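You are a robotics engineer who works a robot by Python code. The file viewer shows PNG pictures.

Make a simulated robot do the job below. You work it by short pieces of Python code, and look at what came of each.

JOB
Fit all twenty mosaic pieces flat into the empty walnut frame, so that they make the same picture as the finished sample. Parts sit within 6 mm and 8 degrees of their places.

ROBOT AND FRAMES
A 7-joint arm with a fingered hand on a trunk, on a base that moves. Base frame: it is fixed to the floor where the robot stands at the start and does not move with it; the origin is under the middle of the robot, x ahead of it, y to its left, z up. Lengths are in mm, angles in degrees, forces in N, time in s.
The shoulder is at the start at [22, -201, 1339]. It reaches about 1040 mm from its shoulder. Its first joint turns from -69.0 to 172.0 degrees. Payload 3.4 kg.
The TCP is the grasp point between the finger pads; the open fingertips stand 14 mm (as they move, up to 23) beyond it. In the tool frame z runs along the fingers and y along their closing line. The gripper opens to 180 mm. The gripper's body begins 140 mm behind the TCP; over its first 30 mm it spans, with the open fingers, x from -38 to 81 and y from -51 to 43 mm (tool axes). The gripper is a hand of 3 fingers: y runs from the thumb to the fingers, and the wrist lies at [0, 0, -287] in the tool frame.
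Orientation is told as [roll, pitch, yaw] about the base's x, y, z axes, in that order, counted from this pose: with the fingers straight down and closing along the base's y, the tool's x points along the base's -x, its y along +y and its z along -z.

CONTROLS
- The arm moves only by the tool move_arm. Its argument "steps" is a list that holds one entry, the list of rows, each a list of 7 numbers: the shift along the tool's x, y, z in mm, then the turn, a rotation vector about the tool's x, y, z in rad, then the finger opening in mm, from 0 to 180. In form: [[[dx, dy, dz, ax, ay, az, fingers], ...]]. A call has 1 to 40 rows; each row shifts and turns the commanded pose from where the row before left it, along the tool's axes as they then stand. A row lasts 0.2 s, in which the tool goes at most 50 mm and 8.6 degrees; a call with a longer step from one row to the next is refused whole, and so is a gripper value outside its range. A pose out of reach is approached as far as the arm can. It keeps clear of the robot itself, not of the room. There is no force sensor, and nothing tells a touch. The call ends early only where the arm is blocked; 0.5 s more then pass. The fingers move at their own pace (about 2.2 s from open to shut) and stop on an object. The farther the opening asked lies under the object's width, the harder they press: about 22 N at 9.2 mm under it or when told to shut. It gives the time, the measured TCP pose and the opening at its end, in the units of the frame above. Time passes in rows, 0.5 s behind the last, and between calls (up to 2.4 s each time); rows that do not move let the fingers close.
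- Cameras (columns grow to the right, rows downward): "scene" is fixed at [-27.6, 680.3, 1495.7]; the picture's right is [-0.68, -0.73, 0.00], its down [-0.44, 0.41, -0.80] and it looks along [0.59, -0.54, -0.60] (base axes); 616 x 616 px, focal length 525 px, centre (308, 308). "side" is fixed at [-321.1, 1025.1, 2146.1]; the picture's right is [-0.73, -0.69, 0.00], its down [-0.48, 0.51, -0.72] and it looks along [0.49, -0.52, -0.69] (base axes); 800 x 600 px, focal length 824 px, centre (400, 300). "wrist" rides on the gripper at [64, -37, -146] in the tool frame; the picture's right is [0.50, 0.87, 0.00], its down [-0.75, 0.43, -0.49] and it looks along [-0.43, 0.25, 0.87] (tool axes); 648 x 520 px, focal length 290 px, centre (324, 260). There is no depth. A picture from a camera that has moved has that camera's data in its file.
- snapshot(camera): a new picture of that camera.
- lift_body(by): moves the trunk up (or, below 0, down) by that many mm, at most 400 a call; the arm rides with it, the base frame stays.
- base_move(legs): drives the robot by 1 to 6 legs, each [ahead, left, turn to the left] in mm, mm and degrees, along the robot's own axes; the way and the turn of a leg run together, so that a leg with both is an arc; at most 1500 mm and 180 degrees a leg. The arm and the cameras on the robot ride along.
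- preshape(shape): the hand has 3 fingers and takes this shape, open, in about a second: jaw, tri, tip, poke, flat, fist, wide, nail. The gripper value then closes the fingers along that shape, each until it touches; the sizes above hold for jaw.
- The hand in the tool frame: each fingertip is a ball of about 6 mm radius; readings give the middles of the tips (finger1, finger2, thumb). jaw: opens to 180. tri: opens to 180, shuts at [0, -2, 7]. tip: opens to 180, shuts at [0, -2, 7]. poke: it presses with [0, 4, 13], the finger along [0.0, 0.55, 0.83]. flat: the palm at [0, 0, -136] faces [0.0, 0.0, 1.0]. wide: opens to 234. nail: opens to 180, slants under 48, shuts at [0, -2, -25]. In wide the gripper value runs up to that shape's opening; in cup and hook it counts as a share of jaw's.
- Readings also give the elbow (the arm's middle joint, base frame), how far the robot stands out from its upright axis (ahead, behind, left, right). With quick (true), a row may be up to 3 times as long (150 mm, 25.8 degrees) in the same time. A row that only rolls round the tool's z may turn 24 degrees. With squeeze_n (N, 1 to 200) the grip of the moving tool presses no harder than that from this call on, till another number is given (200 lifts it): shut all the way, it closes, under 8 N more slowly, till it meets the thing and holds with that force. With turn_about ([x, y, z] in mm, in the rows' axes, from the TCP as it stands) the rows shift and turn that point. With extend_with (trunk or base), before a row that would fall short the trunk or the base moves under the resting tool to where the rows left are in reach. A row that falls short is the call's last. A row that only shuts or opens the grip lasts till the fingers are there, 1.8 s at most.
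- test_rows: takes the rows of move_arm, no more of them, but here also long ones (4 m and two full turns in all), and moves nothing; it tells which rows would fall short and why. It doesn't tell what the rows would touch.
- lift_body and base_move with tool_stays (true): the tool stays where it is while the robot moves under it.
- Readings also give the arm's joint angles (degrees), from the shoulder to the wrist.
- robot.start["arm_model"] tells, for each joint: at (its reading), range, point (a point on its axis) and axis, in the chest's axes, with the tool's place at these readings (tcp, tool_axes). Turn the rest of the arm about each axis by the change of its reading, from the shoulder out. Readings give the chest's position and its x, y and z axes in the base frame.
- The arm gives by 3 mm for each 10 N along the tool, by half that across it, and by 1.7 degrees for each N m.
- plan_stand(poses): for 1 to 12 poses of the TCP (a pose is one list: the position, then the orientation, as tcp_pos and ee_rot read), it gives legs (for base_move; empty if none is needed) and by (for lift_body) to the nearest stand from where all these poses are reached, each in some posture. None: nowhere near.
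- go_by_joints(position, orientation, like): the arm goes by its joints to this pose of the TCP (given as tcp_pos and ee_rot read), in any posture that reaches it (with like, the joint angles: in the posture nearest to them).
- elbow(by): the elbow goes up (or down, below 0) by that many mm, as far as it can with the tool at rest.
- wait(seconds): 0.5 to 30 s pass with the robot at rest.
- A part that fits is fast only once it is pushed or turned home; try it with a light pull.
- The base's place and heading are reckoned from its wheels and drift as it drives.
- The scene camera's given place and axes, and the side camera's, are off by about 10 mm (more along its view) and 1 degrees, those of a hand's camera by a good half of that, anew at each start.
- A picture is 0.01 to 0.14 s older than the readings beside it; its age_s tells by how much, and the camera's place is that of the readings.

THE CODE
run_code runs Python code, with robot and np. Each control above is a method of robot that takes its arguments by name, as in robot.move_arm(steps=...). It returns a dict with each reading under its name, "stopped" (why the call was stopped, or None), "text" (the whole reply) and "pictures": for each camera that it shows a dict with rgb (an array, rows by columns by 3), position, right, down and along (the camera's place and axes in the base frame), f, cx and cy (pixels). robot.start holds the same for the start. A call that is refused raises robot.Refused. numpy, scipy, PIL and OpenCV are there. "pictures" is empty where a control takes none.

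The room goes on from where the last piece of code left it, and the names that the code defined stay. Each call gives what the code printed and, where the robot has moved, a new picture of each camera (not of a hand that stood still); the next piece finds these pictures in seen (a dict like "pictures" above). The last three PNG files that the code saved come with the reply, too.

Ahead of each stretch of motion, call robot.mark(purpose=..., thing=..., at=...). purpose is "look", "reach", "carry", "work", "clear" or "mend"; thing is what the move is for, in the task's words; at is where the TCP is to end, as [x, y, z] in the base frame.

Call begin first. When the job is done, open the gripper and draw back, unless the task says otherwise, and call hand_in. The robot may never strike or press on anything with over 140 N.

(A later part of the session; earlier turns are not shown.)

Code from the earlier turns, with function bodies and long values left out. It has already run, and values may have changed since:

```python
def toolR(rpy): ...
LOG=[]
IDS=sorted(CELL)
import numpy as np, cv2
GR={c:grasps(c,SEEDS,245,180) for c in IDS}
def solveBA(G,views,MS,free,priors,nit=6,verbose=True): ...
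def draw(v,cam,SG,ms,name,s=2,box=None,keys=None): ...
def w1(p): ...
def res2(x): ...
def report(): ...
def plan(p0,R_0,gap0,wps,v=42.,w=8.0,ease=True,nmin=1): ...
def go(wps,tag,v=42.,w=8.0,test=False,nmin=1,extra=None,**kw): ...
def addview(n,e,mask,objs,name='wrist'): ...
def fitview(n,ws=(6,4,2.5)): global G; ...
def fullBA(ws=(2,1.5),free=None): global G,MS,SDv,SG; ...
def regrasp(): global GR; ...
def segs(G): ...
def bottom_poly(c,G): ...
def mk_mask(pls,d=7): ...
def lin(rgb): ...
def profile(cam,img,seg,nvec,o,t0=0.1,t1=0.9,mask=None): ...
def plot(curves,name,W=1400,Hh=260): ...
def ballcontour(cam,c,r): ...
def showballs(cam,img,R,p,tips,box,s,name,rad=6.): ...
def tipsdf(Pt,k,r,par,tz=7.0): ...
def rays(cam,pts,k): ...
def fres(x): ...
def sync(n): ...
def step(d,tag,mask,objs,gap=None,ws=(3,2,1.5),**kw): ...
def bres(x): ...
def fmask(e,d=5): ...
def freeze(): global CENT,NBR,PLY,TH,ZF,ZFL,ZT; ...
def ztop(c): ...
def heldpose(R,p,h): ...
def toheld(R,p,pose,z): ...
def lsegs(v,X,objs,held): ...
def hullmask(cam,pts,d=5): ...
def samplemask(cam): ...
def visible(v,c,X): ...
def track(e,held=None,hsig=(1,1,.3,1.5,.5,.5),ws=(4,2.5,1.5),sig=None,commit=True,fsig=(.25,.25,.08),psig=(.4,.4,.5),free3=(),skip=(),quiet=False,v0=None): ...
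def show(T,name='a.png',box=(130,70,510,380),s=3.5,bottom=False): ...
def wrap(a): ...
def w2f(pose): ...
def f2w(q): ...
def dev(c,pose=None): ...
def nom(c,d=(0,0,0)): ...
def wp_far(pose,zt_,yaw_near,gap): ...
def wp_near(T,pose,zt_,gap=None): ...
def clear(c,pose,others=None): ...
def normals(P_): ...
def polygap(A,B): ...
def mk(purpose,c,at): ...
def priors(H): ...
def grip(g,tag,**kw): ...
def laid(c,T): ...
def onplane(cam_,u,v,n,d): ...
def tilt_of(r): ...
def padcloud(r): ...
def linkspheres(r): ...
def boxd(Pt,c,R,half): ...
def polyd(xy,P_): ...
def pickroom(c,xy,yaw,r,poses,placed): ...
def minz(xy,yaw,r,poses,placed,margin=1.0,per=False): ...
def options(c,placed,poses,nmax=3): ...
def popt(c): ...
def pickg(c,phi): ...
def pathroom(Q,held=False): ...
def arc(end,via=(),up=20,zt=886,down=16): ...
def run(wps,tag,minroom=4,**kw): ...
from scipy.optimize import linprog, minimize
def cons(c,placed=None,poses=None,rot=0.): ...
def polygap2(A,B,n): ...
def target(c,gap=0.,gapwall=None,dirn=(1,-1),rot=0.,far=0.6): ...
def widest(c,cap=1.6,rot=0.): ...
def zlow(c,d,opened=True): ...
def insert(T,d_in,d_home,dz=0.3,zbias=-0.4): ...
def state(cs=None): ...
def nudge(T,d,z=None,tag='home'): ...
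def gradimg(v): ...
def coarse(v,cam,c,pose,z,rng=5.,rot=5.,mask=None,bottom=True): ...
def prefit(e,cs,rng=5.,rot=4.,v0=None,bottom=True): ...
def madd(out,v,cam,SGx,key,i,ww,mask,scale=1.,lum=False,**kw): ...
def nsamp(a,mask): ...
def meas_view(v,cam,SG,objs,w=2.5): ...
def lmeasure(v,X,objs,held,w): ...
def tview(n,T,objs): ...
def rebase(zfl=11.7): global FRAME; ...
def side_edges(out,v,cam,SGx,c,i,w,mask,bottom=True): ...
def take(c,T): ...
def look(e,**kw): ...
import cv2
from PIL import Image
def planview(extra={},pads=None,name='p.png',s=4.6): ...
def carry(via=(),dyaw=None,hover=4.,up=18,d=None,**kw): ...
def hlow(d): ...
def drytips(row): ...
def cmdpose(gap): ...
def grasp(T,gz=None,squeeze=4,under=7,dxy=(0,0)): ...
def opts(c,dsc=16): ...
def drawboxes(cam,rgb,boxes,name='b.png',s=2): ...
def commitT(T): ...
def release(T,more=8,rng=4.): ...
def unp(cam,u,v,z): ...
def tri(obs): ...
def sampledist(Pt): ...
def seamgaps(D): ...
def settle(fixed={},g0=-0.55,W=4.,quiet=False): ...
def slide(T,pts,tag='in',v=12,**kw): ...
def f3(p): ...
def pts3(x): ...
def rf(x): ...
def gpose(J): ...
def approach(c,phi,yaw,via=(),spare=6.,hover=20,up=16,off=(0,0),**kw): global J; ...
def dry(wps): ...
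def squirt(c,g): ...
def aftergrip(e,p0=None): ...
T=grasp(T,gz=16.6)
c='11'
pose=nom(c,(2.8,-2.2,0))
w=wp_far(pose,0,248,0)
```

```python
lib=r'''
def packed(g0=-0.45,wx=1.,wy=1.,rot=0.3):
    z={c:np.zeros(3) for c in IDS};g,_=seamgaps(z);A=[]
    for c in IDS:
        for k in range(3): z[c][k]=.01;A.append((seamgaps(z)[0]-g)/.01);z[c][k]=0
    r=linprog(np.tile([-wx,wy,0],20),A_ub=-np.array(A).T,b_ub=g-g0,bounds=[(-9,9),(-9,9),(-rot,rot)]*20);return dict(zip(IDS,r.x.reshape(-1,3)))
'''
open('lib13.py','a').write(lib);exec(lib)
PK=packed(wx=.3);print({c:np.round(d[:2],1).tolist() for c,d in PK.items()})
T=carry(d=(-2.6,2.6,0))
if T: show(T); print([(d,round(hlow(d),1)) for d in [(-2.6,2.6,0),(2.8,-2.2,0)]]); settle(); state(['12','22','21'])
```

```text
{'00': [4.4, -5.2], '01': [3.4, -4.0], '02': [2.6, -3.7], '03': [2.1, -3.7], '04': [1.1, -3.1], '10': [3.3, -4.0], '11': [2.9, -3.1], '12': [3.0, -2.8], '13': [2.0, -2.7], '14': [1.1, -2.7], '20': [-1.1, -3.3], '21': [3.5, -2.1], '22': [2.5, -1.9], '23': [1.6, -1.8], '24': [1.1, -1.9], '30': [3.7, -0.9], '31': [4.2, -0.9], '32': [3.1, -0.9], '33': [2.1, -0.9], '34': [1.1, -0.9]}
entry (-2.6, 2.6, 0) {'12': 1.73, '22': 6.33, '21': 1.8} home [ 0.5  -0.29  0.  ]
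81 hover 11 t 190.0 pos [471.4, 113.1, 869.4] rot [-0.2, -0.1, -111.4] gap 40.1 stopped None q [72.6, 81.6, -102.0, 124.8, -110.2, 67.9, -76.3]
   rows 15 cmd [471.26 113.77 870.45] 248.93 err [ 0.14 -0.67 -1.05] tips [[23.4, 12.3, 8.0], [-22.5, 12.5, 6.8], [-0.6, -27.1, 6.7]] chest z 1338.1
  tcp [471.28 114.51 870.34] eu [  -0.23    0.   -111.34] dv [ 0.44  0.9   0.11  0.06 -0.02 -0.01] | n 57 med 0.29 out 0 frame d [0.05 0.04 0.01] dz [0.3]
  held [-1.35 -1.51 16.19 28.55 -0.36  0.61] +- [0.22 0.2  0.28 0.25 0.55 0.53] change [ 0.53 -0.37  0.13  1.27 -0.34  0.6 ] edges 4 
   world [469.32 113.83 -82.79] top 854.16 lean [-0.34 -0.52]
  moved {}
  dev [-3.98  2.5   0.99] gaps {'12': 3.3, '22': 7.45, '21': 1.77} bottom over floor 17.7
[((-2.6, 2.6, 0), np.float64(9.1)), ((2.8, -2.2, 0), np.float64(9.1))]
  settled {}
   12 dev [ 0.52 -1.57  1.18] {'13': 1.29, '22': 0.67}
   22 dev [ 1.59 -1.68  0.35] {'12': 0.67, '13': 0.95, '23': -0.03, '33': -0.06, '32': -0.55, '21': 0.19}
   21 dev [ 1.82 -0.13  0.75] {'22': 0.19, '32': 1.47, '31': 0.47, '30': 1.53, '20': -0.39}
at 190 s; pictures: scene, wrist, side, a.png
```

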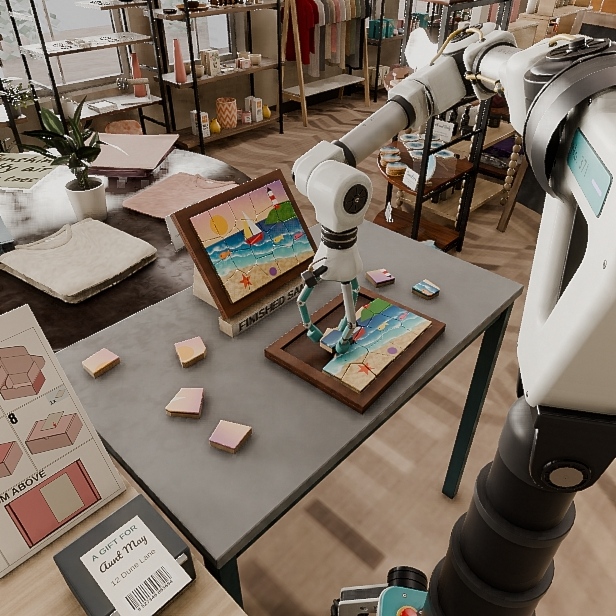

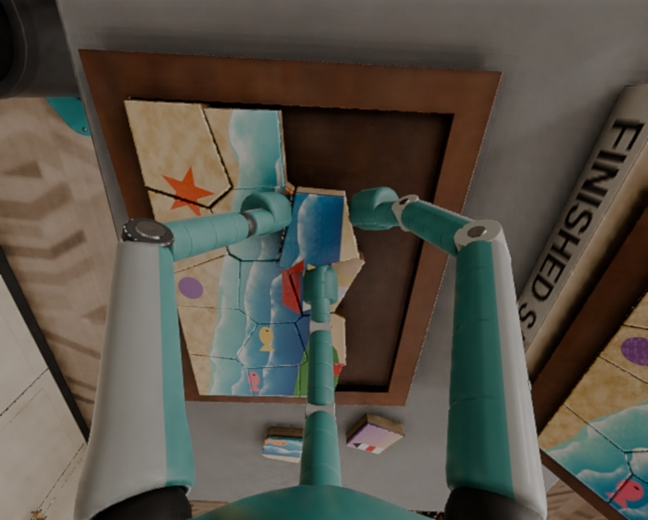

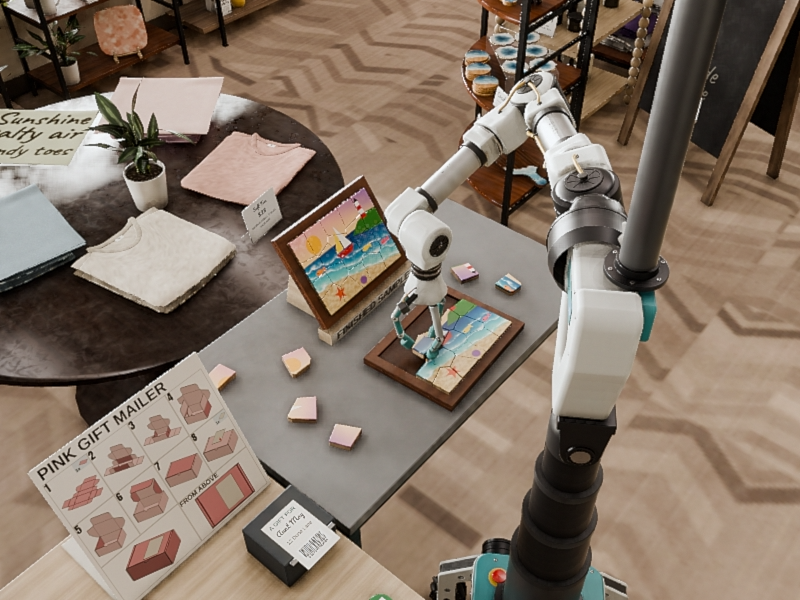

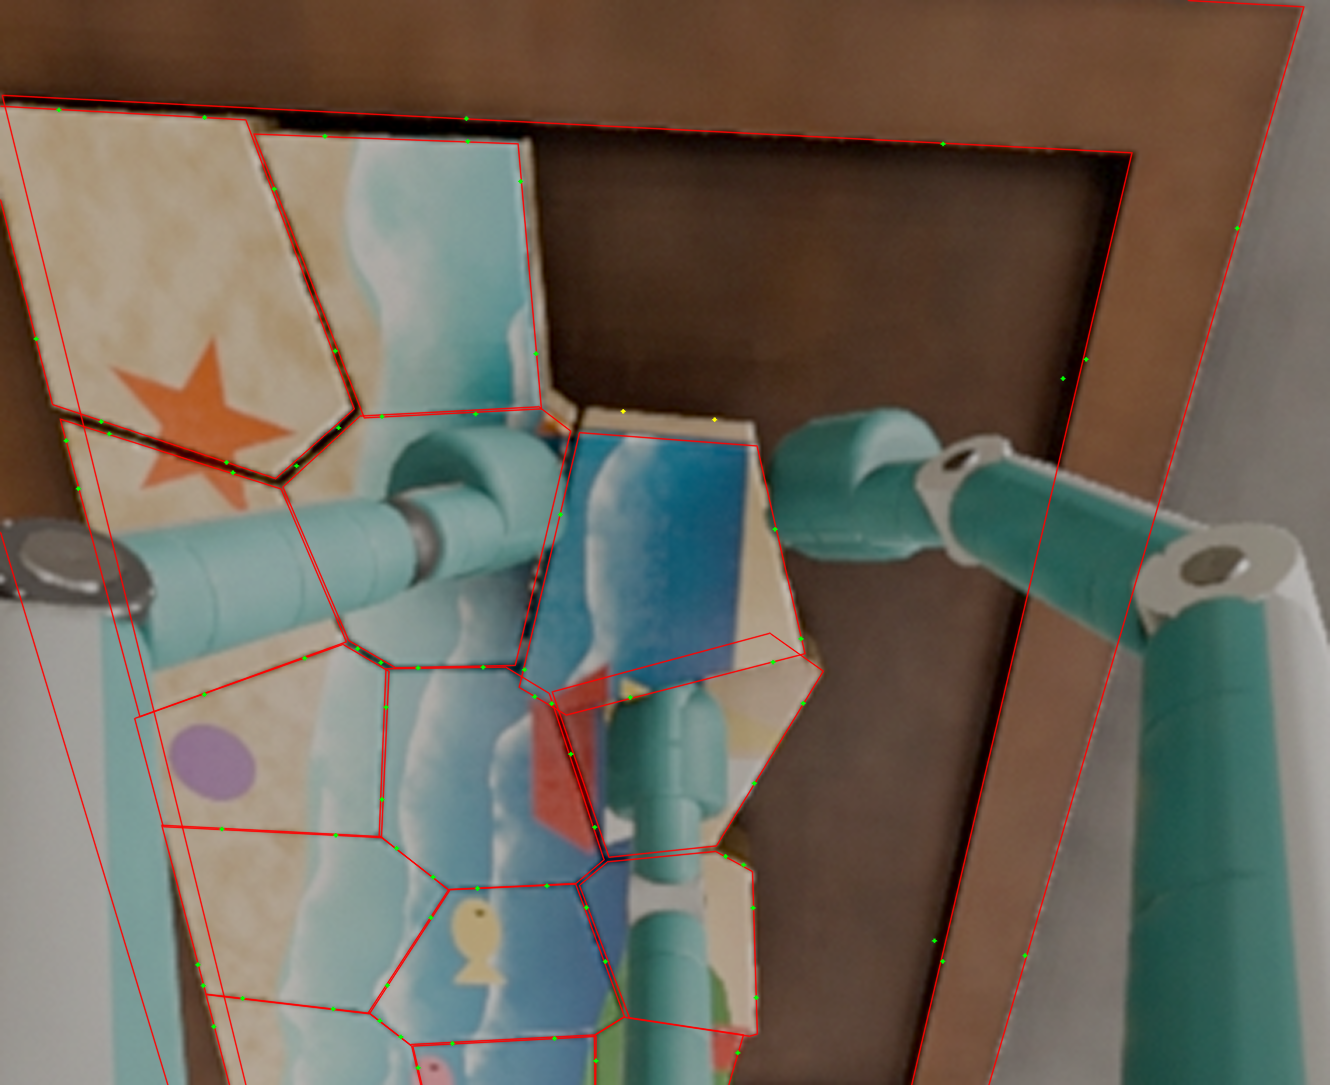

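```python
T=slide(T,[((-3.4,2.5,0),9.8),((2.9,-3.0,0),9.8)]); show(T); state(['12','13','22','21','31'])
```

```text
82 in 11 t 191.0 pos [465.9, 107.4, 863.4] rot [-0.2, 0.0, -111.8] gap 39.8 stopped None q [71.4, 82.4, -102.5, 125.1, -111.4, 66.6, -75.9]
   rows 3 tips [[22.7, 13.6, 7.1], [-22.5, 12.5, 6.8], [0.4, -26.0, 7.3]]
  settled {'21': [-0.1, -1.0, -0.8], '12': [0.6, 0.2, -1.2]}
  tcp [466.56 107.26 862.67] eu [  -0.22    0.09 -111.85] dv [-0.12 -0.17 -0.16  0.04  0.02 -0.05] | n 60 med 0.30 out 1 frame d [ 0.1   0.11 -0.01] dz [0.41]
  held [-1.07 -1.15 16.23 27.95 -0.28  0.64] +- [0.23 0.21 0.28 0.23 0.53 0.53] change [ 0.23  0.4   0.16 -0.6  -0.09  0.33] edges 4 
   world [465.05 106.74 -83.9 ] top 846.45 lean [-0.32 -0.65]
  moved {'12': [-0.4, 0.0, 0.1], '21': [-0.5, -0.3, -0.0], '31': [-0.4, 0.1, -0.1]}
  dev [ 2.7  -2.63 -0.1 ] gaps {'12': -0.77, '22': -0.32, '21': -0.2} bottom over floor 10.0
  settled {}
   12 dev [ 1.25 -1.81 -0.1 ] {'13': 0.84, '22': 0.66}
   13 dev [ 1.51 -1.    0.49] {'14': 0.15, '23': 0.58, '22': 0.69, '12': 0.84}
   22 dev [ 2.17 -1.82  0.21] {'12': 0.66, '13': 0.69, '23': -0.29, '33': -0.4, '32': -0.55, '21': 0.64}
   21 dev [ 2.06 -1.66  0.03] {'22': 0.64, '32': 0.51, '31': -0.55, '30': 0.75, '20': -0.17}
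   31 dev [ 2.58 -0.5   0.38] {'21': -0.55, '32': 0.35, 'B': -0.38, '30': 1.91}
at 191 s; pictures: scene, wrist, side, a.png
```

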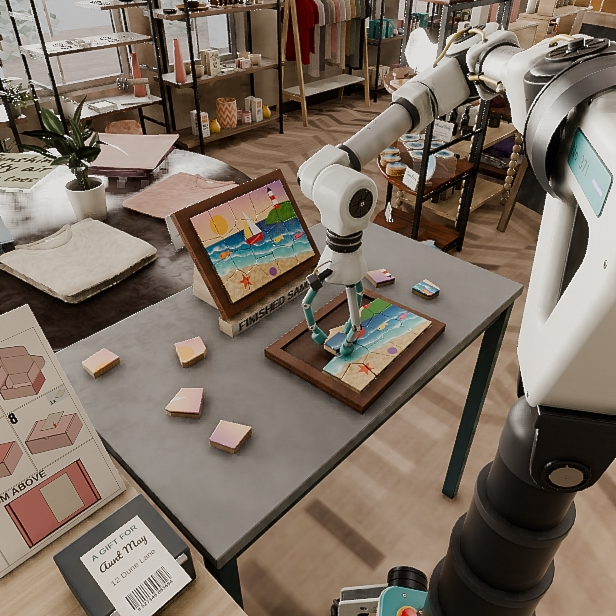

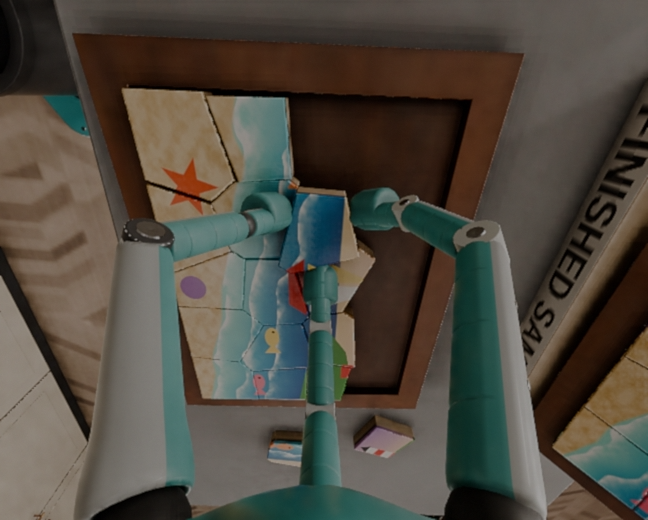

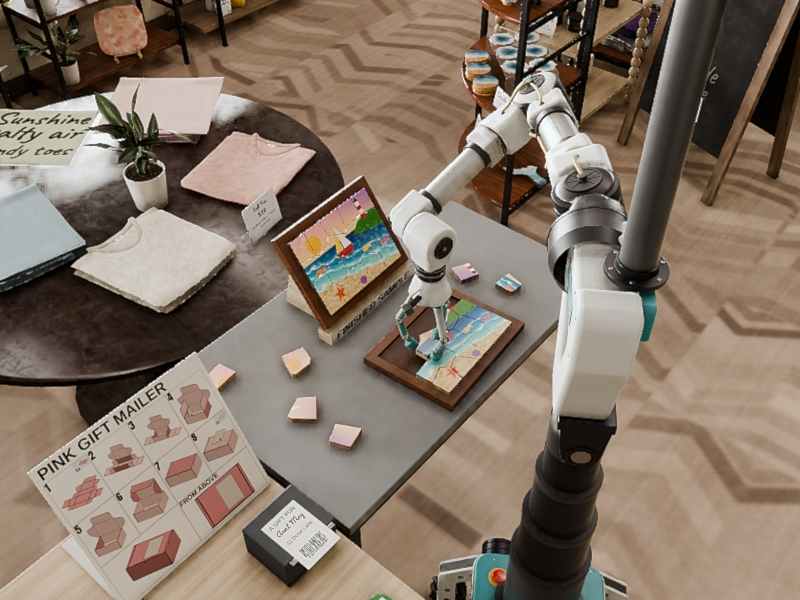

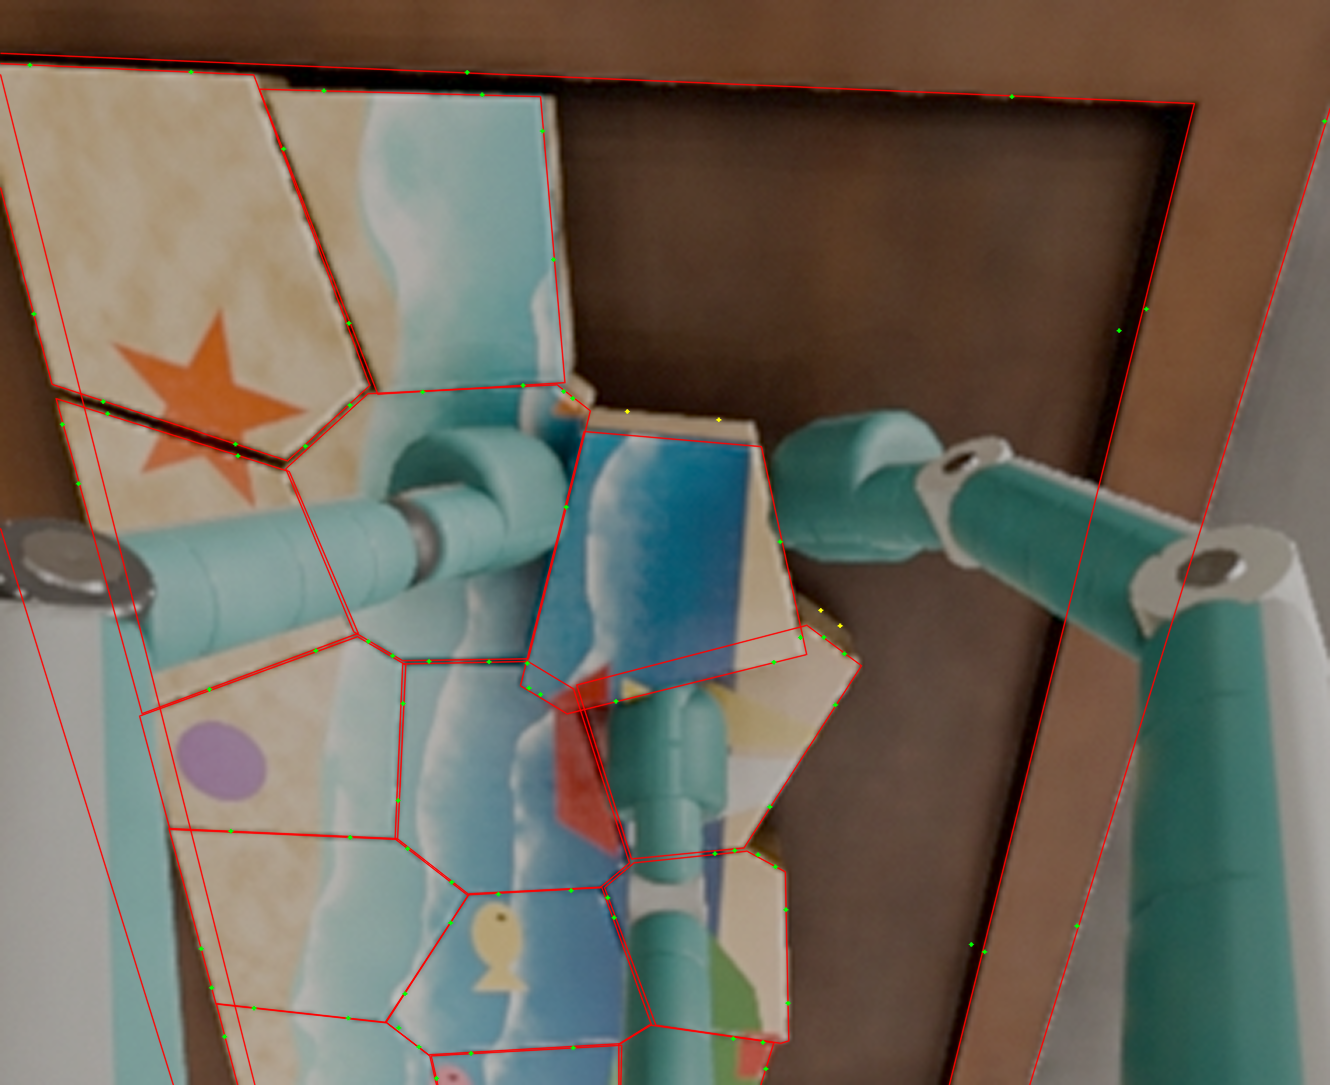

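```python
T=release(T); settle(); show(T); opts('10',26); print([(g['phi'],np.round(squirt('10',g),2),np.round(g['c'],1)) for g in GR['10'][:40:4]])
```

```text
83 open 11 t 191.9 pos [465.7, 107.2, 863.5] rot [-0.3, -0.1, -111.9] gap 45.9 stopped None q [71.4, 82.4, -102.5, 125.1, -111.3, 66.6, -75.9]
   tips [[25.8, 14.0, 8.2], [-24.7, 13.7, 7.1], [0.6, -29.7, 7.1]]
  coarse 11 [-0.4  1.2 -1. ]
  tcp [466.45 107.16 862.67] eu [  -0.29   -0.02 -111.89] dv [-0.07 -0.12 -0.21  0.03  0.02 -0.02] | n 61 med 0.25 out 0 frame d [ 0.02  0.03 -0.  ] dz [0.36]
  moved {'11': [0.3, -0.4, 1.4]}
   11 dev [ 1.91 -2.64  0.31] {'12': -0.05, '22': 0.38, '21': -0.32}
  settled {}
phi  58 r 30.7 mg 2.5 off [24.  2. 25.] sc 41 drop [ 2.5 -4.8  9.1] | 86->184 (thumb 178) room 27 04; 206->304 (thumb 298) room 27 04; 326->424 (thumb 58) room 27 04; 
[(58, array([0.8 , 0.01]), array([-0.2, -0.8])), (61, array([0.8 , 0.01]), array([-0.1, -1.4]))]
at 192 s; pictures: scene, wrist, side, a.png
```

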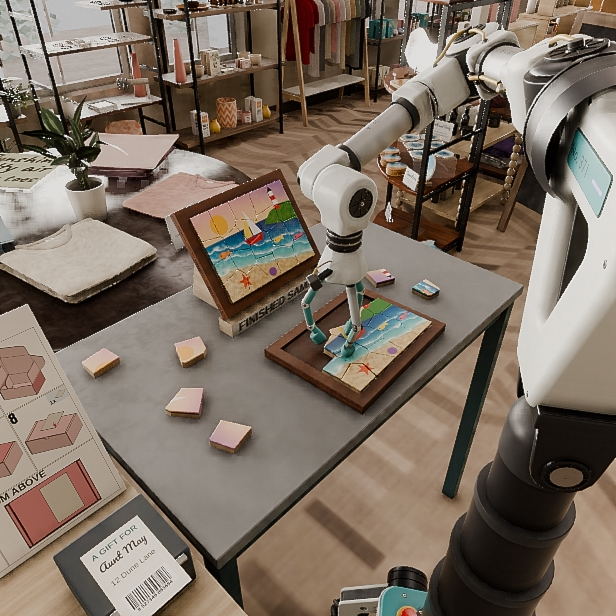

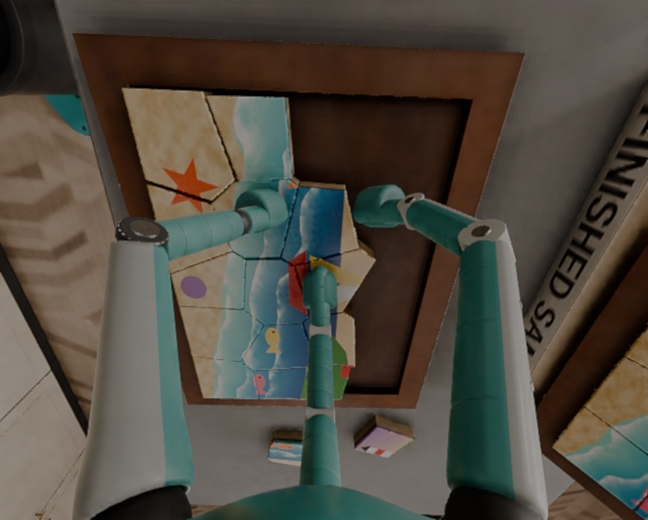

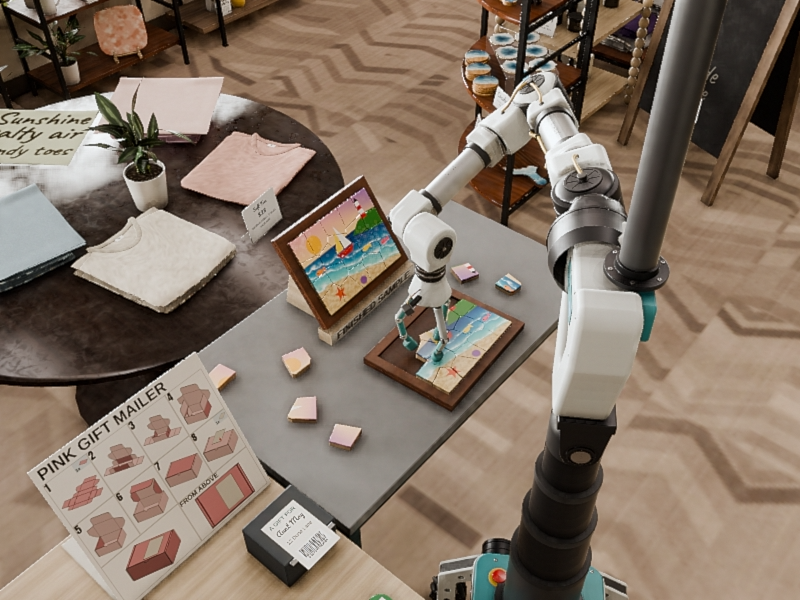

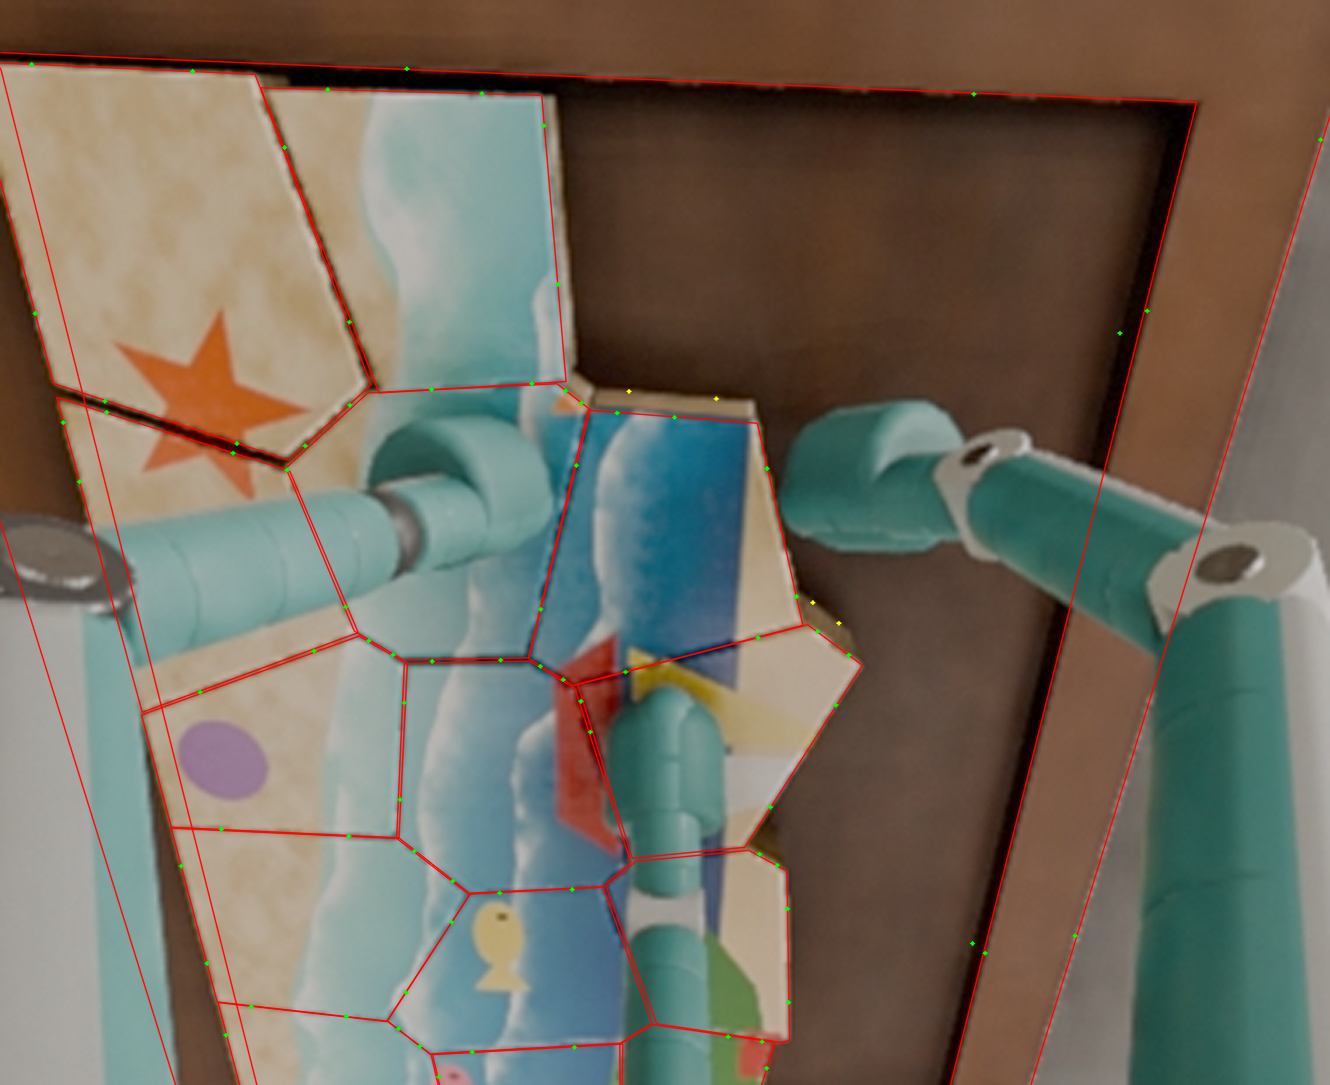

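```python
def grips_img(items,name='g.png',s=4.2):
    W=int(110*s);im=np.full((W*((len(items)+2)//3),W*3,3),255,np.uint8)
    for k,(c,g) in enumerate(items):
        o=np.array([W*(k%3)+W/2,W*(k//3)+W/2]);f=lambda q:np.round((o+q*[1,-1]*s)*8).astype(np.int32)
        cv2.polylines(im,[f(PLY[c])],True,(200,0,0),1,cv2.LINE_AA,3);pc=padcloud(g['r']-1.3);w=(pc@toolR([0,0,g['phi']-270]).T)[:,:2]+g['c']
        for (u,v),z in zip(f(w)//8,pc[:,2]):
            if z>16: cv2.circle(im,(int(u),int(v)),1,(0,160,0),-1)
        for p in g['cp']: cv2.circle(im,tuple((f(p[None])[0]//8).tolist()),4,(0,0,255),-1)
        cv2.putText(im,'%s phi %d mg %.1f off %s sq %s'%(c,g['phi'],g['mg'],np.round(g['off']).astype(int),np.round(squirt(c,g),1)),(int(o[0]-W/2+5),int(o[1]-W/2+15)),0,.45,(0,0,0),1)
    Image.fromarray(im).save(name)
def distinct(c):
    out={}
    for g in GR[c]: out.setdefault(tuple(sorted(g['tr'])),g)
    return list(out.values())
it=[(c,g) for c in ('10','04','03','02','01','00') for g in distinct(c)];print(len(it),[(c,g['phi'],round(g['score'])) for c,g in it])
grips_img(it[:9],'g.png');grips_img(it[9:18],'h.png')
```

```text
13 [('10', 58, 41), ('04', 2, 52), ('04', 31, 52), ('04', 87, 54), ('03', 63, 36), ('03', 29, 42), ('03', 116, 61), ('02', 108, 20), ('02', 68, 36), ('01', 76, 30), ('01', 29, 38), ('00', 89, 33), ('00', 29, 37)]
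at 192 s; pictures: g.png, h.png
```

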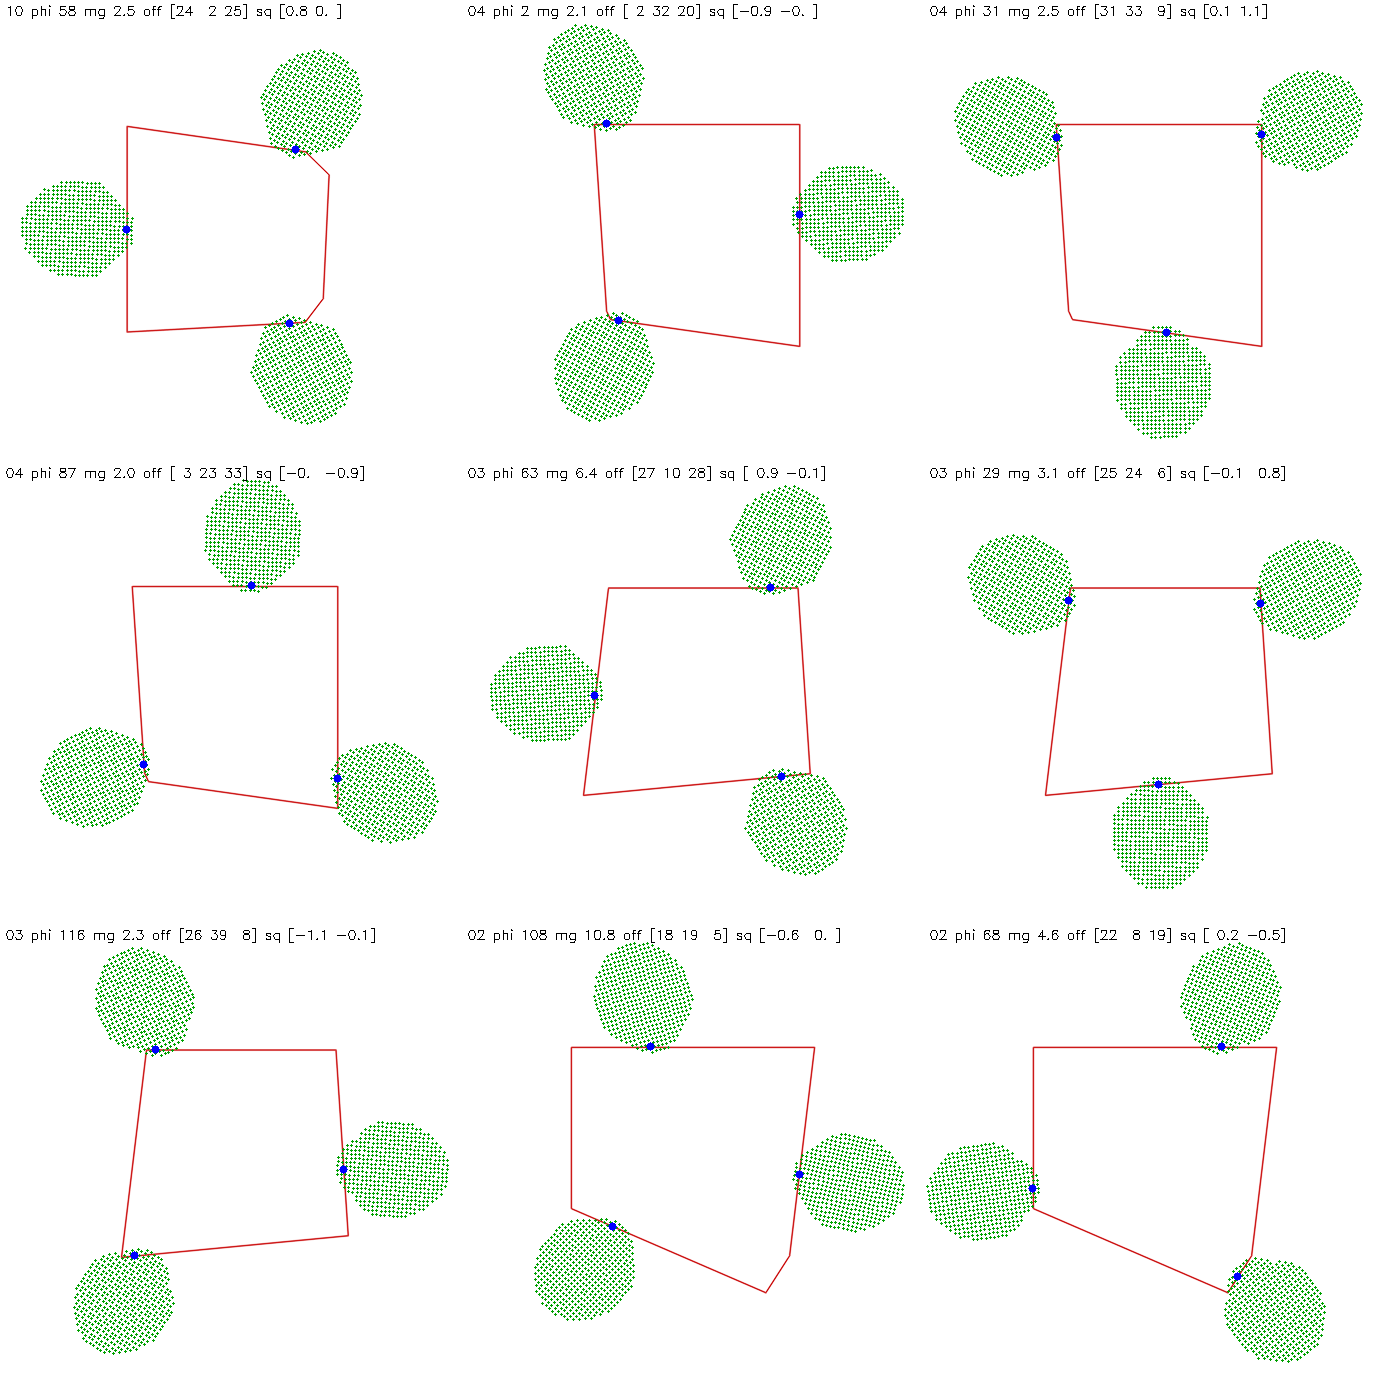

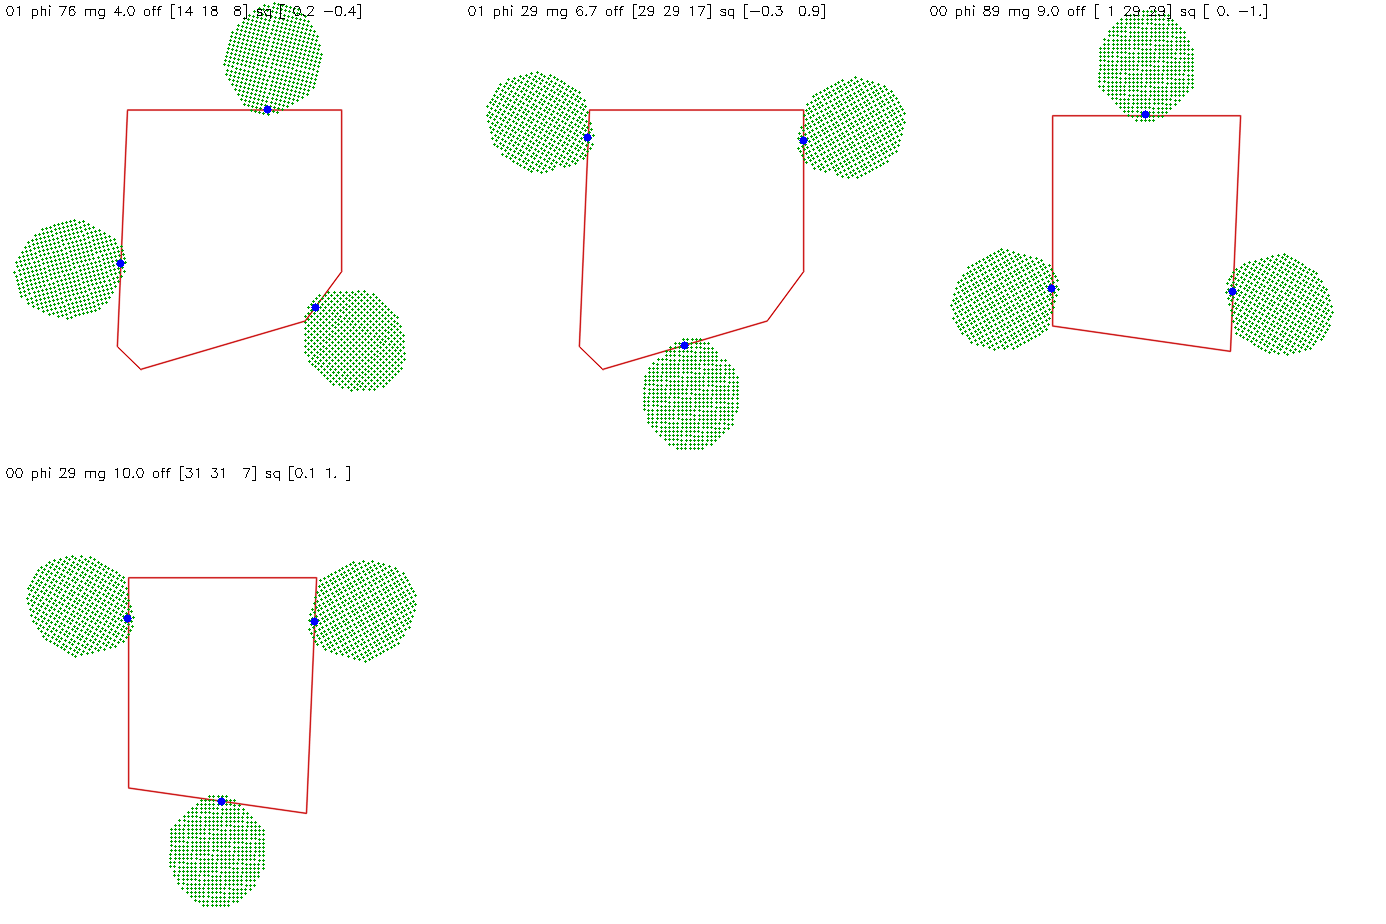

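```python
T=approach('10',59,206,spare=6)
if T: show(T); print(LOG[-1]['elbow'])
```

```text
room (np.float64(26.27632045795286), '04') yaw 206.78713933308342 open 61.500818745825114
84 above 10 t 195.1 pos [467.2, -186.1, 859.8] rot [-0.2, 0.2, -153.4] gap 59.9 stopped None q [71.7, 121.9, -113.2, 111.9, -95.8, 50.0, -91.7]
   rows 10 cmd [ 468.28 -185.97  860.96] 206.79 err [-1.08 -0.13 -1.16] tips [[30.5, 18.1, 7.8], [-31.7, 18.2, 7.4], [0.3, -36.7, 6.7]] chest z 1336.7
  coarse 10 [0. 0. 0.]
  tcp [ 466.92 -185.23  860.66] eu [  -0.28    0.24 -153.39] dv [-0.38  0.32 -0.11  0.03 -0.01 -0.03] | n 22 med 0.48 out 0 frame d [ 0.12 -0.27  0.02] dz [0.4]
  moved {'24': [-0.1, 0.5, 0.1]}
[232.1, -325.0, 1380.6]
at 195 s; pictures: scene, wrist, side, a.png
```

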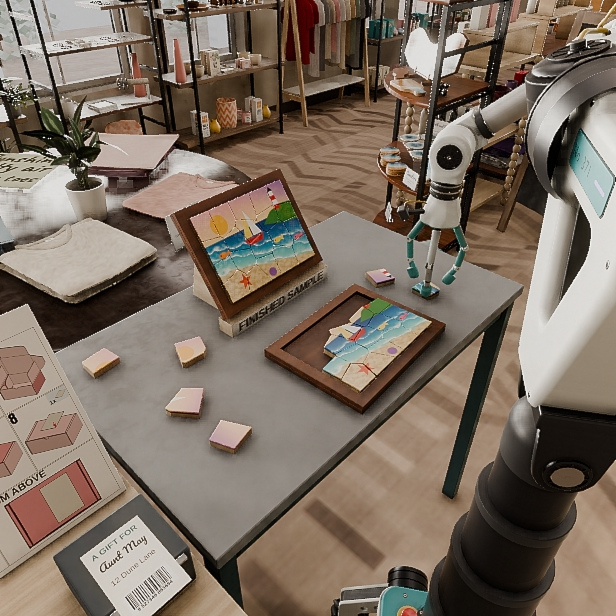

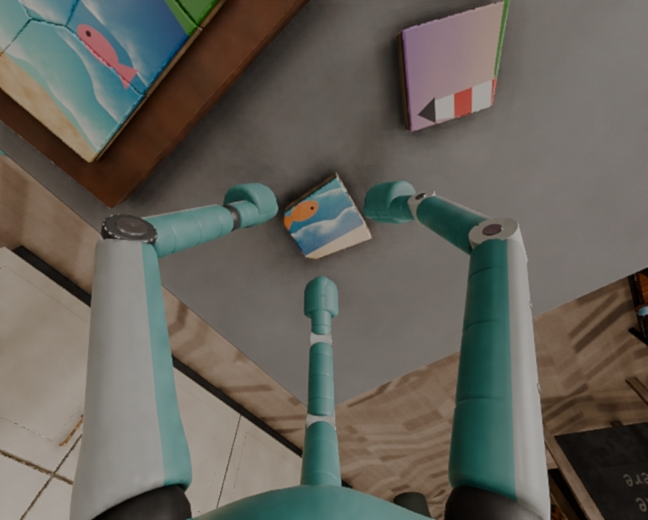

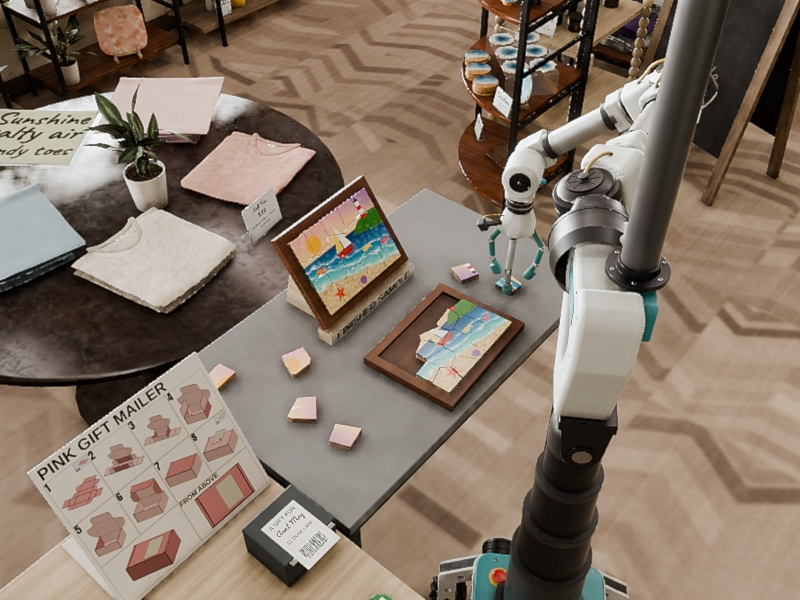

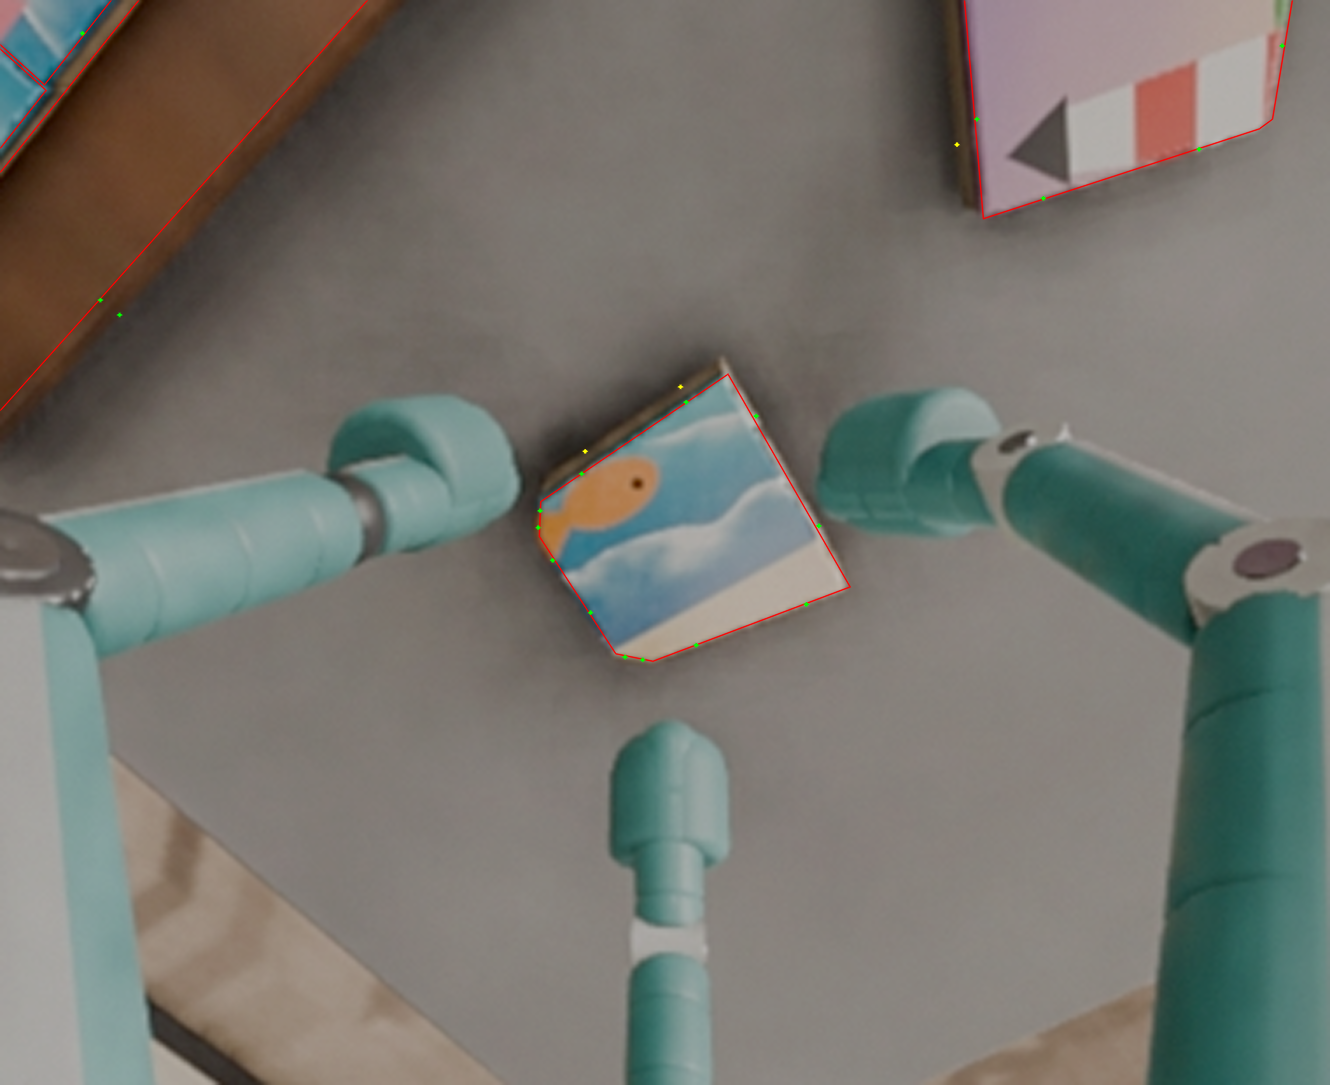

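```python
T=grasp(T,gz=16.6);show(T,box=(245,160,395,305),s=6,bottom=True)
c='10';print(cons(c));print(widest(c),target(c,-.4,1.));pose=nom(c,(2.8,-3.2,0));w=wp_far(pose,0,304,0);print(w)
planview({c:pose},(np.array(w[:2]),w[3],J['g']['r']-2.8))
```

```text
85 grip 10 t 197.1 pos [470.3, -186.9, 840.4] rot [-0.2, 0.2, -153.3] gap 45.3 stopped None q [71.8, 119.5, -116.0, 109.9, -96.4, 47.1, -91.0]
   rows 6 cmd [ 469.55 -186.58  841.4 ] 207.07 err [ 0.75 -0.32 -1.  ] tips [[23.4, 13.2, 7.6], [-26.3, 15.4, 7.0], [-0.5, -28.0, 6.9]] chest z 1336.7
  coarse 10 [-2.4 -1.2  2. ]
  free fit z,tilt [2.03 2.32 1.56] +- [1.01 1.12 1.2 ]
  tcp [ 468.9  -186.1   841.16] eu [  -0.27    0.23 -153.3 ] dv [-0.46  0.73  0.28  0.08  0.01 -0.  ] | n 20 med 0.44 out 0 frame d [ 0.12 -0.3   0.  ] dz [0.25]
  moved {'10': [-0.3, 0.4, -0.5], '24': [-0.0, 0.5, 0.3], '34': [-0.4, -0.0, 0.1]}
held [ -3.88  -0.24  16.39 -27.33  -0.27  -0.23]
  grip centre in tool [-3.27 -1.03 16.39] width 49.5 read 45.3 edges 6
[('11', array([ 1.  , -0.05]), np.float64(2.513747602436922)), ('21', array([ 0.8, -0.6]), np.float64(3.3217225655031086)), ('20', array([ 0.05, -1.  ]), np.float64(0.8455513667573098)), ('L', array([-1.,  0.]), np.float64(0.45743662963170095))]
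(array([1.14, 4.73, 0.  ]), np.float64(1.6)) [ 2.86 -1.09  0.  ]
(np.float64(459.692177495063), np.float64(160.21557068776758), np.float64(16.388287862513554), np.float64(303.5337514446529), 0)
at 197 s; pictures: scene, wrist, side, a.png, p.png
```

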